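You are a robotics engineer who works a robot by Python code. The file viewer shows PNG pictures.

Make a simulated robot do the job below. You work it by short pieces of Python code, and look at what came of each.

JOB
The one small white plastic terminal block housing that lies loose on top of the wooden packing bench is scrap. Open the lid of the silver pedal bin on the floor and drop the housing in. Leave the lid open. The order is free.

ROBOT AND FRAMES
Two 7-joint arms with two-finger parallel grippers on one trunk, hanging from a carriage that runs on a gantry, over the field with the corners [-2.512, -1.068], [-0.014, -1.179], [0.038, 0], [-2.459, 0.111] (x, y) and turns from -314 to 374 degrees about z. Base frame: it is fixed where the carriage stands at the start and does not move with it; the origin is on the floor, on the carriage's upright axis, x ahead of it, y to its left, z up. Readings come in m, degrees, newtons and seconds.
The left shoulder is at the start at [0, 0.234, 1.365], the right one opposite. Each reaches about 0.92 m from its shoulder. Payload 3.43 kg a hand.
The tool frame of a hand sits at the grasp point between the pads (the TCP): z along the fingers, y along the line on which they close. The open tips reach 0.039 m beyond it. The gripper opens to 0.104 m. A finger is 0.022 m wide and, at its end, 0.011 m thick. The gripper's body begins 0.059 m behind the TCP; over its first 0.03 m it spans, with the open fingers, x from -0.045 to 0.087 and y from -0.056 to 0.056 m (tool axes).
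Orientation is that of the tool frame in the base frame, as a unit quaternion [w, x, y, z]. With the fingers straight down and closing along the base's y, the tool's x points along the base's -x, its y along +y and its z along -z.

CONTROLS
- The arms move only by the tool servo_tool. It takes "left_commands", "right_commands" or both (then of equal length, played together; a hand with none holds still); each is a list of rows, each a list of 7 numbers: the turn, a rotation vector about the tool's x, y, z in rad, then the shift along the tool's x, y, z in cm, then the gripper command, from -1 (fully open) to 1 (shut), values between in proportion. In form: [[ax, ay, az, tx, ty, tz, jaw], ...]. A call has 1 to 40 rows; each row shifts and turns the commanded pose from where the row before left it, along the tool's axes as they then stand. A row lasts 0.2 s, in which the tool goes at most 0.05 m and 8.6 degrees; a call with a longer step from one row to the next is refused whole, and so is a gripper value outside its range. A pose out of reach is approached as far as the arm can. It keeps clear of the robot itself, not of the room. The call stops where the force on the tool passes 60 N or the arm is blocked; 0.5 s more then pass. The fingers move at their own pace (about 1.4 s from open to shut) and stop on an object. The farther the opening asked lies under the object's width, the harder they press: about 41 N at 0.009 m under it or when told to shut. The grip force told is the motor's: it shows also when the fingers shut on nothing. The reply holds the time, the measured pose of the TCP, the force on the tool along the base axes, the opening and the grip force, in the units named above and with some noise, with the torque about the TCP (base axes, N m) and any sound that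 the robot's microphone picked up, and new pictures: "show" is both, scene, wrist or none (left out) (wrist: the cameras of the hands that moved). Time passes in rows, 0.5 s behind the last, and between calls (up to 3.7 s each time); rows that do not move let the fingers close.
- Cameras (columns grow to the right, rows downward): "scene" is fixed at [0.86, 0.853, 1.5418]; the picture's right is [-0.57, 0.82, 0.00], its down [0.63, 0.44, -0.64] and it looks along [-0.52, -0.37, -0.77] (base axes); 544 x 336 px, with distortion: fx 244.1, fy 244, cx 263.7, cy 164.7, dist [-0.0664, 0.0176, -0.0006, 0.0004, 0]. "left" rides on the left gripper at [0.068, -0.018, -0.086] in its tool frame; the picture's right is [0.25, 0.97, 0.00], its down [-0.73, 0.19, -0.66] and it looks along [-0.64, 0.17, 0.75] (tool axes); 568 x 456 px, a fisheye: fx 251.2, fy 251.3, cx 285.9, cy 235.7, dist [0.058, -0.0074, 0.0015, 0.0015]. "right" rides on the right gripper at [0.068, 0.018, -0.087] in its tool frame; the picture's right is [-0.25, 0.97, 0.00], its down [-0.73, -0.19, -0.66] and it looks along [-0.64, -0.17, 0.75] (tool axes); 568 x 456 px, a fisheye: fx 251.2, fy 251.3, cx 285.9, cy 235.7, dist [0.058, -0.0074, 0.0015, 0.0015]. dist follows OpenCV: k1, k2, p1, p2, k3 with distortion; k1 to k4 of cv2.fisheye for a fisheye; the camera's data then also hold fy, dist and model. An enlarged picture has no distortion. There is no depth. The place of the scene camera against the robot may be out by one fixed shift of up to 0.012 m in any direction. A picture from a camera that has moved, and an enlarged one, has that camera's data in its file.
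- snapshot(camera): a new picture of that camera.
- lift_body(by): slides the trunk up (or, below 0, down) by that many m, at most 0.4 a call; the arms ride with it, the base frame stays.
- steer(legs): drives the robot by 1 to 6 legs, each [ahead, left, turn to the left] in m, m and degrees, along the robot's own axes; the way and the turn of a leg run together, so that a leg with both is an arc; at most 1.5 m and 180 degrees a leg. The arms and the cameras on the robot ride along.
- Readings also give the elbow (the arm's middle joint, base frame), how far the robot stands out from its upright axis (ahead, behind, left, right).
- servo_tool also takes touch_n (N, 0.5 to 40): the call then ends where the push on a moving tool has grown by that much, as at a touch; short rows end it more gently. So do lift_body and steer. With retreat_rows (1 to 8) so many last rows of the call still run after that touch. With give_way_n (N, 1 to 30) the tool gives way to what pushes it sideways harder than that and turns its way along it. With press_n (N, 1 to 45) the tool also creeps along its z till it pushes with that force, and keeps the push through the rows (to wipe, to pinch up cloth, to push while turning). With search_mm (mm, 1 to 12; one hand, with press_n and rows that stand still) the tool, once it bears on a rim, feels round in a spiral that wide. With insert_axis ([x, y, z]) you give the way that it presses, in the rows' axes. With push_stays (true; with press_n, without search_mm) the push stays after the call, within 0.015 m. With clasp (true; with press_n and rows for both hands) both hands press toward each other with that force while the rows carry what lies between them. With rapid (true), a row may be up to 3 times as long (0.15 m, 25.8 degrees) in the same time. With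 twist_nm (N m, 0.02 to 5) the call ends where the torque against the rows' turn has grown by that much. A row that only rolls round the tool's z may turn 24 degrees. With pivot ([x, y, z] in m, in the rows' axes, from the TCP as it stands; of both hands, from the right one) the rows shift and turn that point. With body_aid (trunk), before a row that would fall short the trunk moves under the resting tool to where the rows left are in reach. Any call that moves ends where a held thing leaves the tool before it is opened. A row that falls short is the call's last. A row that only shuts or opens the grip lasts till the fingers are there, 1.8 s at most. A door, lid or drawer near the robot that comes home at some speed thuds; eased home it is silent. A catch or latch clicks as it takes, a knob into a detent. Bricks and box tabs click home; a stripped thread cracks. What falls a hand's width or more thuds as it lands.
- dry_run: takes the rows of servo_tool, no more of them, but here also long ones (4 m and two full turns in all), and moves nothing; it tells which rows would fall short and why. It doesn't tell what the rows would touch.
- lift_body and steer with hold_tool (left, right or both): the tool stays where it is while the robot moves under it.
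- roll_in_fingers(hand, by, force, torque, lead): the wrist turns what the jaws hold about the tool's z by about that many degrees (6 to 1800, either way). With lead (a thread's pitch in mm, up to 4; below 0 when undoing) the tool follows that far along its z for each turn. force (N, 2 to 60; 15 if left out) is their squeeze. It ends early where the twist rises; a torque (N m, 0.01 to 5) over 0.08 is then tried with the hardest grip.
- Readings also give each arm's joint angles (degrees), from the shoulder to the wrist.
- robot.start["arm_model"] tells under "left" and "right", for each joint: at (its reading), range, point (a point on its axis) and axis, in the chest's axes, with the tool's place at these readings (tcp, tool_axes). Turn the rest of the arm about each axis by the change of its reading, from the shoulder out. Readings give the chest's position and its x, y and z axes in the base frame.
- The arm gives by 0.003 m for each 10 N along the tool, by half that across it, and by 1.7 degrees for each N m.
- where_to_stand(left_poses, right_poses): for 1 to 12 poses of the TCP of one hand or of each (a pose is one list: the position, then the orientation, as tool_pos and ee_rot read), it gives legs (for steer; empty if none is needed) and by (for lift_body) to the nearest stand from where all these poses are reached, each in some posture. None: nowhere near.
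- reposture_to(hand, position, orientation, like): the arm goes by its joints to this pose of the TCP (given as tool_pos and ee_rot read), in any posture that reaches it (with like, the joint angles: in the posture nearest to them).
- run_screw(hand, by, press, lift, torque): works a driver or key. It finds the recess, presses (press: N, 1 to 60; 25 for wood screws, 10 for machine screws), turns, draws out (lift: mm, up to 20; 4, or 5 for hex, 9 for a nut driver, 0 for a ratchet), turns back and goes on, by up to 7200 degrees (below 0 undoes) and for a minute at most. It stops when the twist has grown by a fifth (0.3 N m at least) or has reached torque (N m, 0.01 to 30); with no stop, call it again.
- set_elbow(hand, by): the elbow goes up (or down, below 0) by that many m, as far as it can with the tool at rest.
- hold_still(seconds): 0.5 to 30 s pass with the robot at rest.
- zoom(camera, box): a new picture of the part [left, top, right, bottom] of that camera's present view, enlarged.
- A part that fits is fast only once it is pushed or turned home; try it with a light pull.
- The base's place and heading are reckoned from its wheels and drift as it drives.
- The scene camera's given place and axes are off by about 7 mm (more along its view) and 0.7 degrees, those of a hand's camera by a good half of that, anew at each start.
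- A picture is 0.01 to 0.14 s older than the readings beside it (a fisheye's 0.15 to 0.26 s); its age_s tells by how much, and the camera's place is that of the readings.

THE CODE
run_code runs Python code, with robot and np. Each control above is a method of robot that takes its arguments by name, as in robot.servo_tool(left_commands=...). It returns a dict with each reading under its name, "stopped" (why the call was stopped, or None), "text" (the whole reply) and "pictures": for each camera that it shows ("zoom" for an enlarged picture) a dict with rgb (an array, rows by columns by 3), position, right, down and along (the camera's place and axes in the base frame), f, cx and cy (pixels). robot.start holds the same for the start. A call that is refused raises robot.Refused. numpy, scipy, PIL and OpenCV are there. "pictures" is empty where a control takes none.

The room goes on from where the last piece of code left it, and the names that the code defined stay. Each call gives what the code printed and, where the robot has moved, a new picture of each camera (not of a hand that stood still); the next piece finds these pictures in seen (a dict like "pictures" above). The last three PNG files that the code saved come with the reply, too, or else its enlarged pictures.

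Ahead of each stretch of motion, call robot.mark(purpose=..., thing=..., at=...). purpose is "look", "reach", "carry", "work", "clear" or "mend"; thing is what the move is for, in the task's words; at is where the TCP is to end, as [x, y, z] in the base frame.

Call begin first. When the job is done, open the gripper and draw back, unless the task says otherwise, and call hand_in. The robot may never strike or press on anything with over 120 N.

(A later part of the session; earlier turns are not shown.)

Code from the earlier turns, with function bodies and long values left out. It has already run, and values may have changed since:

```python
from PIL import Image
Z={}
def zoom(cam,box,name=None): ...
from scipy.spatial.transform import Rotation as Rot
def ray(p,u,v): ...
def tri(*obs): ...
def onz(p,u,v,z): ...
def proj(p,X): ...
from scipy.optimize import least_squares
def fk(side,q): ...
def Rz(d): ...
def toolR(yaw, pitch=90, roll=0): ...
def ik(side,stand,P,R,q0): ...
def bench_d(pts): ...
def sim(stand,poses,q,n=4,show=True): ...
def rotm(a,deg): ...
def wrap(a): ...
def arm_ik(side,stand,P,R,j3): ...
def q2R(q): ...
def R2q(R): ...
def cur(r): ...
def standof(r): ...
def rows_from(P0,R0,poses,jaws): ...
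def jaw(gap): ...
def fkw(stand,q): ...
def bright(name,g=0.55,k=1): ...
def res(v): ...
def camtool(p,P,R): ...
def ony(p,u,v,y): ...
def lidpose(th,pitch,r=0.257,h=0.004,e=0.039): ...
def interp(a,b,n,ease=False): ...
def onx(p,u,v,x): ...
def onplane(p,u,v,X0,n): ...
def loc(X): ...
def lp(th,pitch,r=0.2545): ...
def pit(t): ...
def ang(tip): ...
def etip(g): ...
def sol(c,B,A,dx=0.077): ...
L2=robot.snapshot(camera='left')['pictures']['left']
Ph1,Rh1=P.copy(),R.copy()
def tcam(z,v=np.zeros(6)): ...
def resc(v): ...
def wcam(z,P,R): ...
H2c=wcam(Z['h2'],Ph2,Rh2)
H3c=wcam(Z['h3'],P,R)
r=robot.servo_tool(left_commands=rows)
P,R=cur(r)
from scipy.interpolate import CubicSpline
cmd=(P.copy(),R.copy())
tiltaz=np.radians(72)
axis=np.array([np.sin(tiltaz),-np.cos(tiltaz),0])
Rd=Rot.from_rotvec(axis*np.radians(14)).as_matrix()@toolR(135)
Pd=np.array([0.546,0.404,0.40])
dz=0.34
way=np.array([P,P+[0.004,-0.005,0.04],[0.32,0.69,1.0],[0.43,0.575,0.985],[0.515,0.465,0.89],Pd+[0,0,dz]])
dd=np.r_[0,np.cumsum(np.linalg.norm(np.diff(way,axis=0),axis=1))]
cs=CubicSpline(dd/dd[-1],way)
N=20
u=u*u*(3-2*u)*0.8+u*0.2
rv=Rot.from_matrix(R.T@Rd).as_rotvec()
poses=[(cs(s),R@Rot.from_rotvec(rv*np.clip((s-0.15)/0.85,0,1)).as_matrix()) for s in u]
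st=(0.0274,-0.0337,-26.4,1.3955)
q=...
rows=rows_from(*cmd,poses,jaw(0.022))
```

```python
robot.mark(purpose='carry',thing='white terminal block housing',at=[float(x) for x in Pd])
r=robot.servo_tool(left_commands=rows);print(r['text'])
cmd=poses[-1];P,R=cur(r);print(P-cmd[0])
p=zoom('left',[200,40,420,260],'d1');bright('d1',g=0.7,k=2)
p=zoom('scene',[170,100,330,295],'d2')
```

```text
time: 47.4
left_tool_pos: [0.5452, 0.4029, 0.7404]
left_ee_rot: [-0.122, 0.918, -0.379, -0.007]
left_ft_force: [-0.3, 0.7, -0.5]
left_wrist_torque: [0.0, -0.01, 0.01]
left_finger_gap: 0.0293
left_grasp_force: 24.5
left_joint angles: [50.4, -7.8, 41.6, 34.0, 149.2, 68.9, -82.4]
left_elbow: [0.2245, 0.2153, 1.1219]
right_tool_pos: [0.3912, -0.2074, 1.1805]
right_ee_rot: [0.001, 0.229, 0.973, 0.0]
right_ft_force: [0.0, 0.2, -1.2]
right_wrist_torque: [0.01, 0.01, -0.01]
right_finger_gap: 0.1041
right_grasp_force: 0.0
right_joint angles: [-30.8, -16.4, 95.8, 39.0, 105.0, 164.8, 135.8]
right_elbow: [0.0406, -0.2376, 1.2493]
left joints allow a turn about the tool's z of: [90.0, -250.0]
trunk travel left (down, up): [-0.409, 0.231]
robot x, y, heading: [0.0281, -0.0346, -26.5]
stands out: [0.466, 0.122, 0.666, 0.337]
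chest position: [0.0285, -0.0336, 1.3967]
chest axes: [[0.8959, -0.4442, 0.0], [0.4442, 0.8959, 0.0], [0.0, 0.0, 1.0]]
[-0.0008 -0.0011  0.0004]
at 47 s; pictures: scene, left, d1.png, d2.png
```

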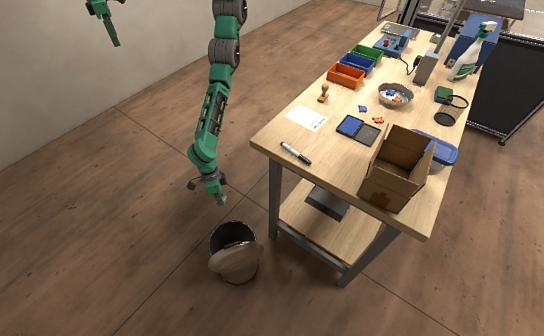

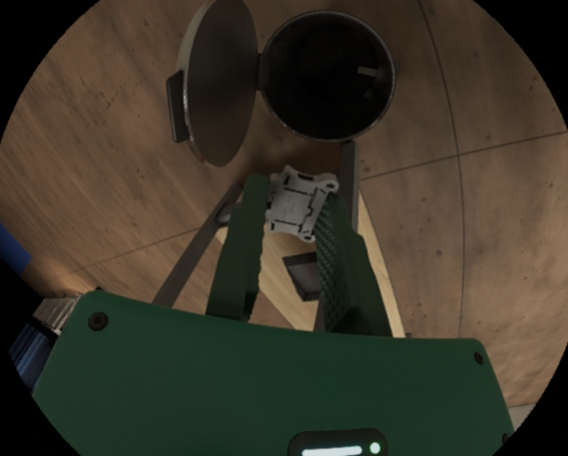

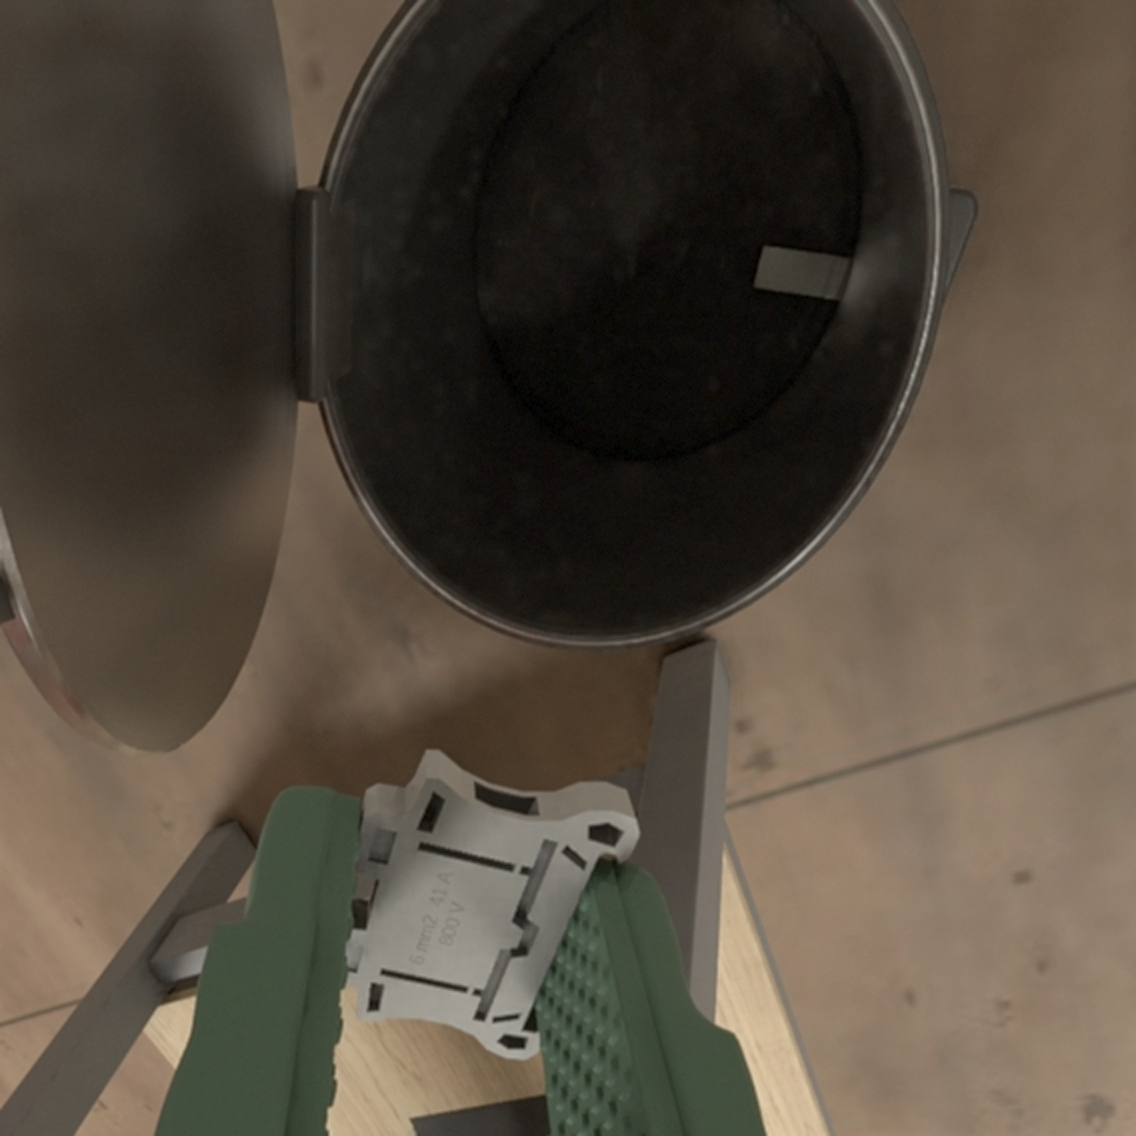

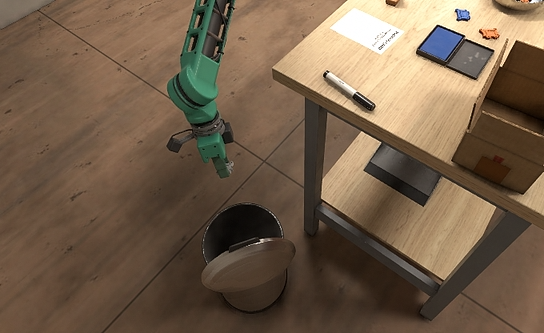

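```python
D1=wcam(Z['d1'],P,R)
rim=[(405,0),(330,170),(330,430),(420,572),(600,640),(780,572),(910,380),(938,180),(880,10)]
pts=np.array([onz(D1,u/2,v/2,0.345) for u,v in rim])
f=least_squares(lambda v:np.hypot(pts[:,0]-v[0],pts[:,1]-v[1])-v[2],[0.56,0.43,0.12]);print(f.x)
hp=P+R[:,2]*0.022;print('housing',hp,np.hypot(*(hp[:2]-f.x[:2])))
if np.hypot(*(hp[:2]-f.x[:2]))<0.035:
    robot.mark(purpose='carry',thing='white terminal block housing',at=[float(P[0]),float(P[1]),float(P[2]-0.33)])
    r=robot.lift_body(by=-0.33);print(r['text']);P,R=cur(r)
    p=zoom('scene',[170,100,330,295],'d2')
```

```text
[0.5669 0.4287 0.1209]
housing [0.5469 0.4079 0.7191] 0.028755115811231087
time: 52.5
left_tool_pos: [0.5453, 0.4031, 0.4107]
left_ee_rot: [-0.121, 0.918, -0.379, -0.007]
left_ft_force: [-0.6, -0.7, -0.3]
left_wrist_torque: [0.0, -0.01, 0.03]
left_finger_gap: 0.0293
left_grasp_force: 24.4
left_joint angles: [50.3, -7.5, 40.9, 34.5, 149.1, 69.1, -82.5]
left_elbow: [0.2214, 0.2174, 0.7932]
right_tool_pos: [0.3907, -0.2076, 0.8517]
right_ee_rot: [0.002, 0.229, 0.973, 0.001]
right_ft_force: [-0.3, -0.7, -0.1]
right_wrist_torque: [0.01, 0.01, 0.01]
right_finger_gap: 0.1041
right_grasp_force: 0.1
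right_joint angles: [-30.9, -16.4, 95.2, 39.6, 104.7, 165.1, 135.6]
right_elbow: [0.04, -0.2353, 0.9196]
trunk travel left (down, up): [-0.079, 0.561]
robot x, y, heading: [0.0281, -0.0346, -26.5]
stands out: [0.466, 0.121, 0.666, 0.337]
chest position: [0.0282, -0.034, 1.069]
chest axes: [[0.8959, -0.4442, 0.0001], [0.4442, 0.8959, 0.0001], [-0.0001, 0.0, 1.0]]
at 53 s; pictures: scene, right, left, d2.png
```

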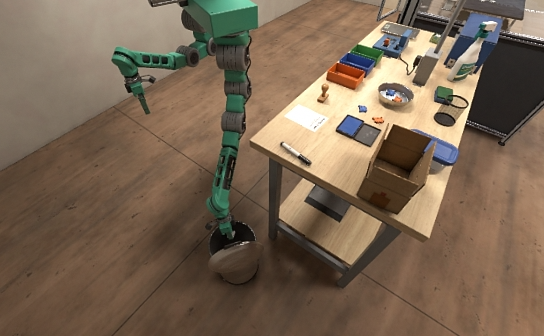

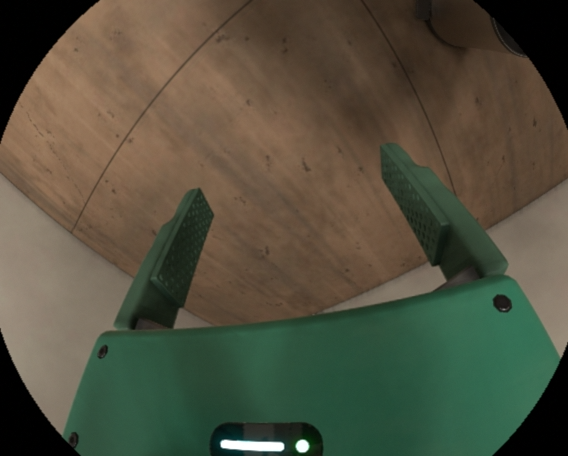

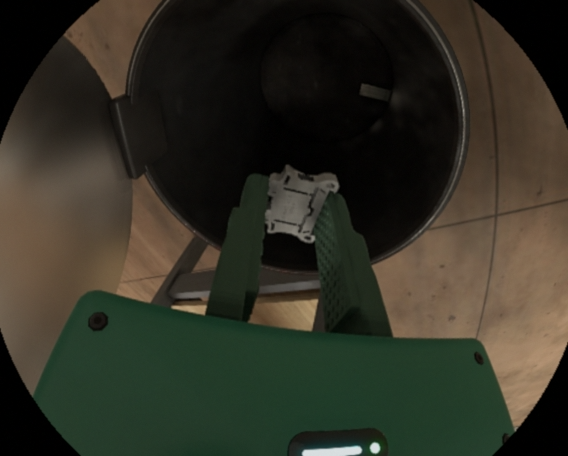

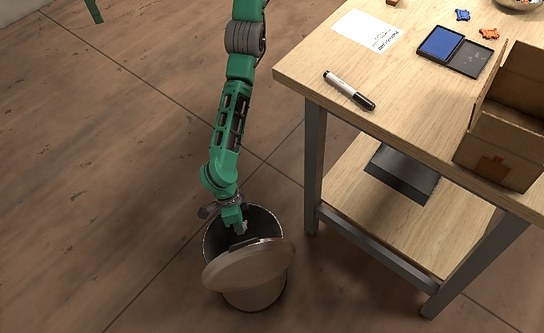

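```python
robot.mark(purpose='clear',thing='white terminal block housing',at=[float(x) for x in P])
r=robot.servo_tool(left_commands=[[0,0,0,0,0,0,-1]]);print(r['text']);P,R=cur(r)
p=zoom('left',[245,0,415,170],'e1');bright('e1',g=0.6,k=2)
```

```text
time: 54.1
left_tool_pos: [0.545, 0.4029, 0.4102]
left_ee_rot: [-0.121, 0.918, -0.379, -0.007]
left_ft_force: [-0.1, -0.4, 0.1]
left_mean force: [0.13, -0.09, 0.2]
left_wrist_torque: [0.04, 0.0, 0.01]
left_finger_gap: 0.104
left_grasp_force: 0.1
left_joint angles: [50.3, -7.5, 40.8, 34.5, 149.1, 69.1, -82.4]
left_elbow: [0.2214, 0.2174, 0.7932]
right_tool_pos: [0.3905, -0.2076, 0.8512]
right_ee_rot: [0.001, 0.229, 0.973, 0.0]
right_ft_force: [0.9, -0.9, 0.4]
right_mean force: [-0.17, -0.08, 0.03]
right_wrist_torque: [0.01, 0.02, 0.01]
right_finger_gap: 0.1041
right_grasp_force: 0.1
right_joint angles: [-30.9, -16.4, 95.2, 39.6, 104.7, 165.0, 135.6]
right_elbow: [0.04, -0.2353, 0.9196]
left joints allow a turn about the tool's z of: [90.0, -250.0]
trunk travel left (down, up): [-0.079, 0.561]
robot x, y, heading: [0.0281, -0.0346, -26.5]
stands out: [0.466, 0.121, 0.692, 0.337]
chest position: [0.0281, -0.034, 1.069]
chest axes: [[0.8959, -0.4442, 0.0], [0.4442, 0.8959, 0.0], [0.0, 0.0, 1.0]]
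heard: thud
at 54 s; pictures: scene, left, e1.png
```

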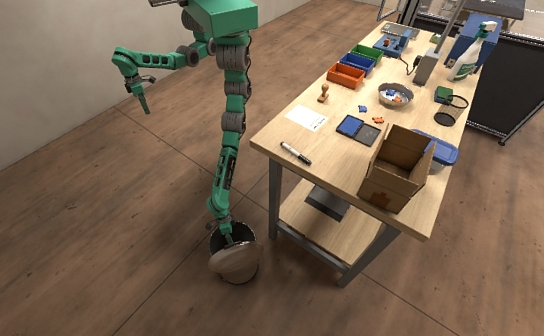

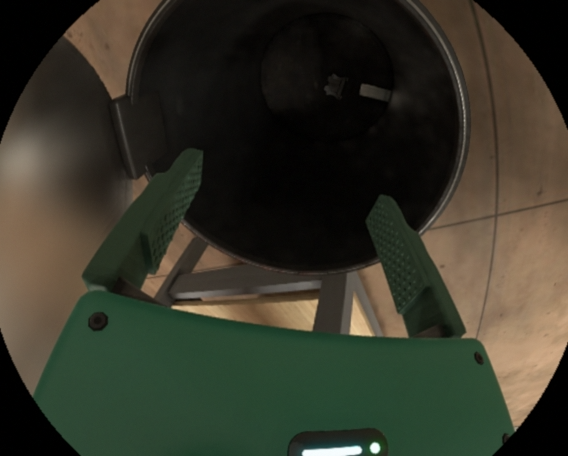

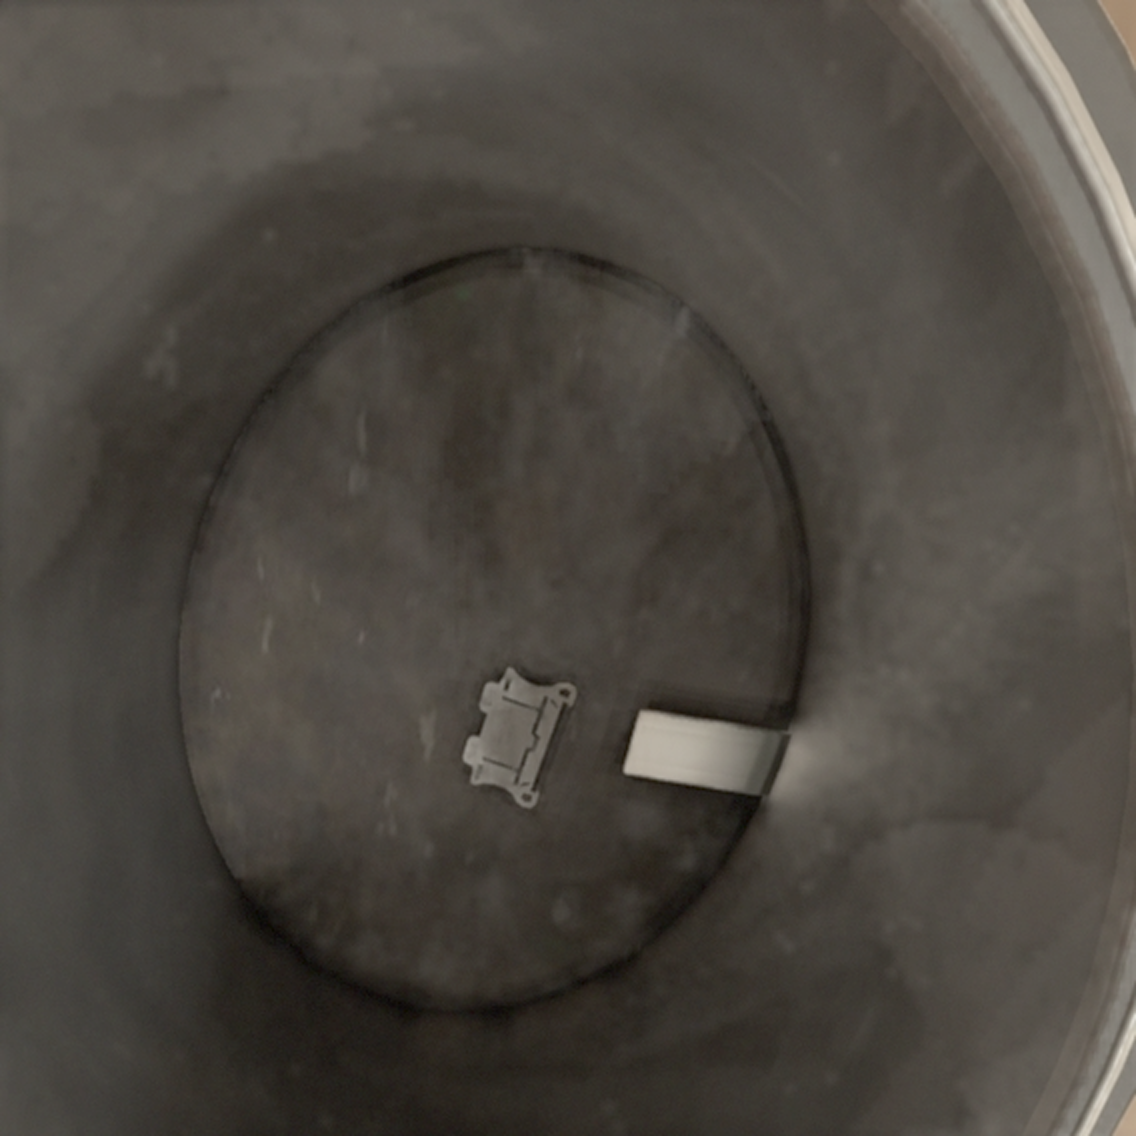

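```python
robot.mark(purpose='clear',thing='silver pedal bin',at=[float(P[0]),float(P[1]),float(P[2]+0.32)])
r=robot.lift_body(by=0.32);print(r['text']);P,R=cur(r)
p=zoom('scene',[190,200,280,295],'z1')
Image.fromarray(np.hstack([Z['b10']['rgb'],Z['z1']['rgb']])).save('z1.png')
p=zoom('scene',[240,10,510,250],'z2')
Image.fromarray(np.hstack([Z['a']['rgb'],Z['z2']['rgb']])).save('z2.png')
p=zoom('left',[160,0,410,180],'z3');bright('z3',g=0.6,k=2)
```

```text
time: 58.2
left_tool_pos: [0.5453, 0.4028, 0.729]
left_ee_rot: [-0.121, 0.918, -0.379, -0.007]
left_ft_force: [-0.2, -0.6, -0.2]
left_wrist_torque: [0.01, 0.0, 0.0]
left_finger_gap: 0.104
left_grasp_force: 0.0
left_joint angles: [50.3, -8.4, 43.2, 33.0, 149.1, 69.1, -82.4]
left_elbow: [0.2236, 0.2179, 1.1147]
right_tool_pos: [0.3905, -0.2081, 1.1709]
right_ee_rot: [0.001, 0.229, 0.973, 0.0]
right_ft_force: [-0.4, -1.4, -0.4]
right_wrist_torque: [0.01, 0.01, -0.03]
right_finger_gap: 0.1041
right_grasp_force: 0.0
right_joint angles: [-30.8, -16.4, 96.1, 38.6, 104.8, 164.9, 135.6]
right_elbow: [0.0411, -0.2352, 1.2395]
trunk travel left (down, up): [-0.399, 0.241]
robot x, y, heading: [0.0281, -0.0346, -26.5]
stands out: [0.467, 0.121, 0.692, 0.337]
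chest position: [0.0272, -0.0332, 1.3858]
chest axes: [[0.8959, -0.4442, 0.0], [0.4442, 0.8959, 0.0], [0.0, 0.0, 1.0]]
at 58 s; pictures: scene, right, left, z1.png, z2.png, z3.png
```

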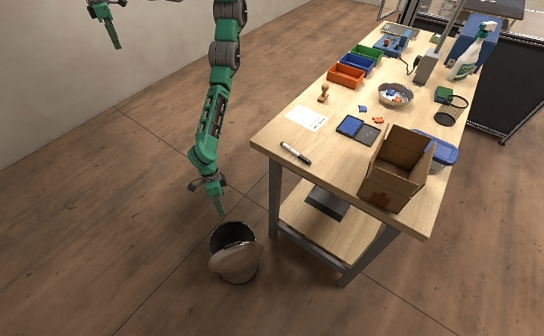

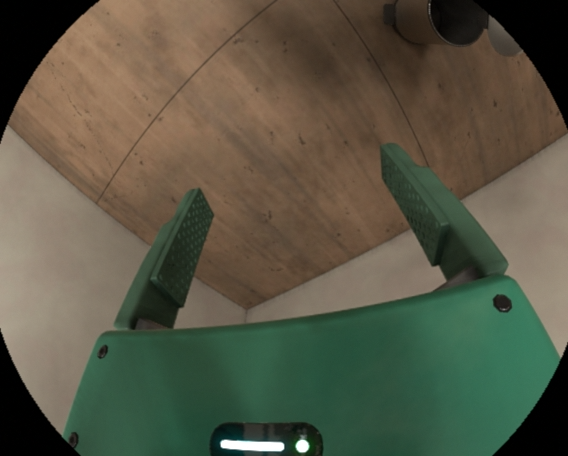

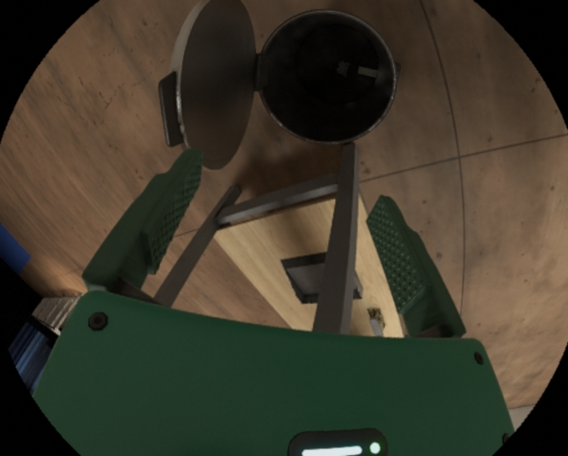

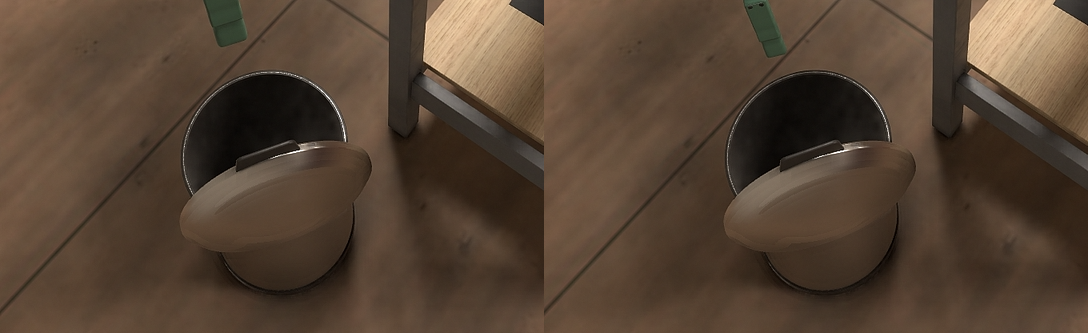

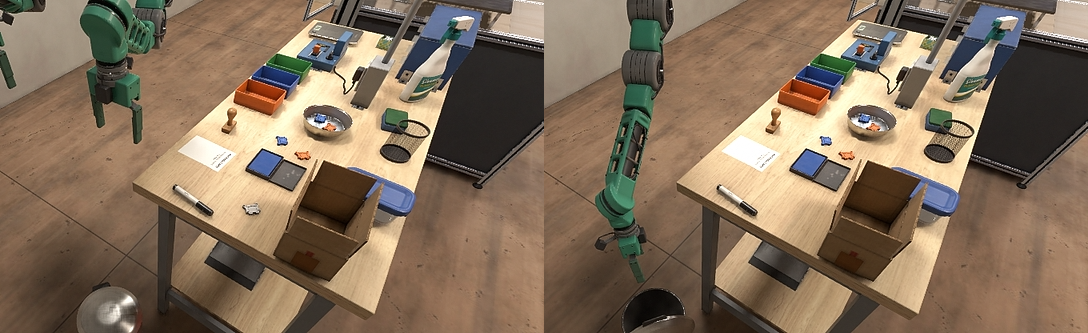

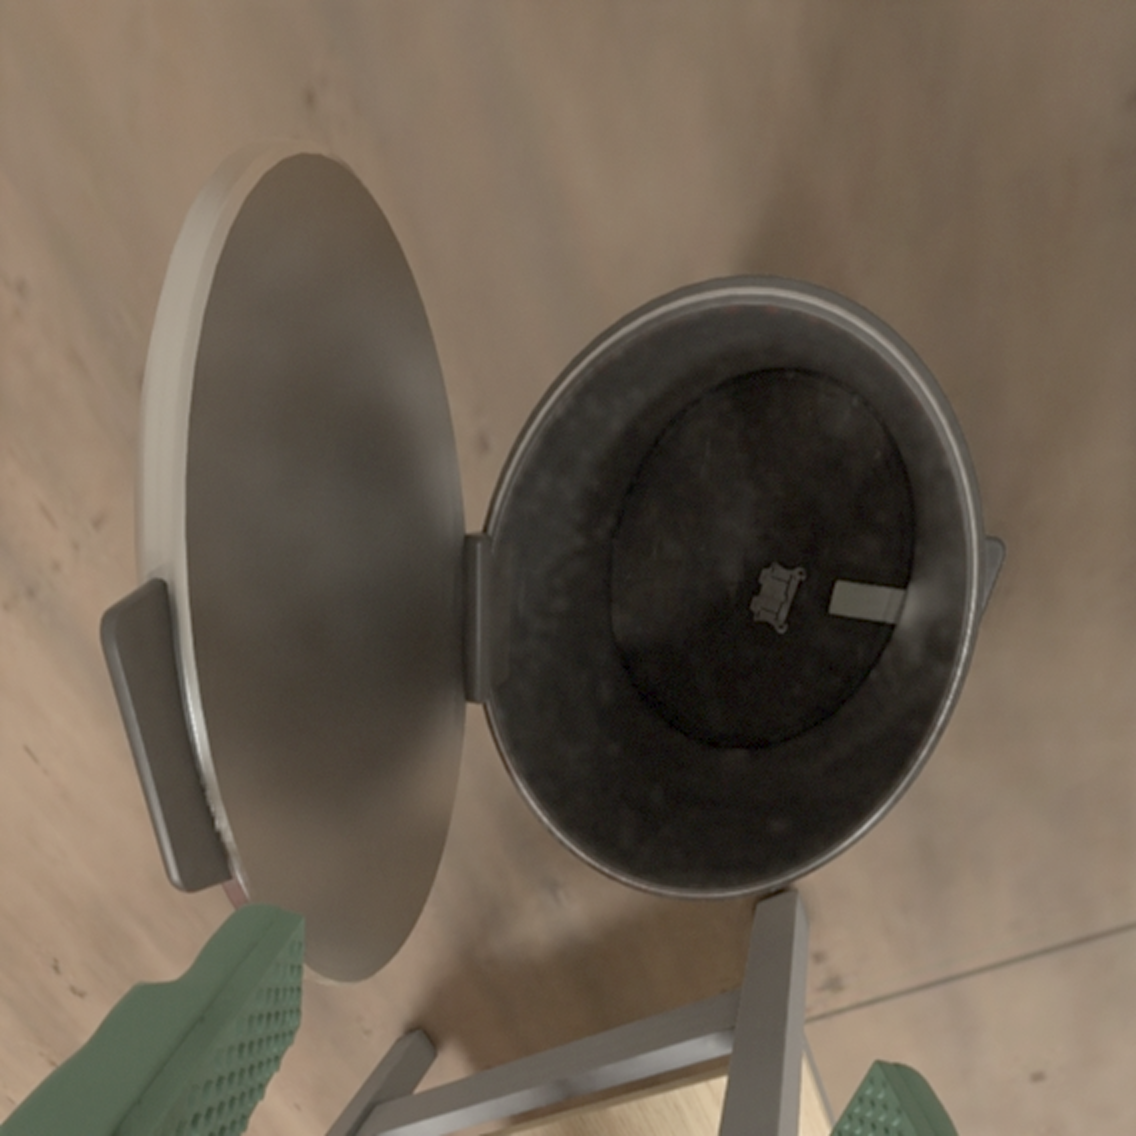

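Request:
hand_in()

```text
Handed in.
```

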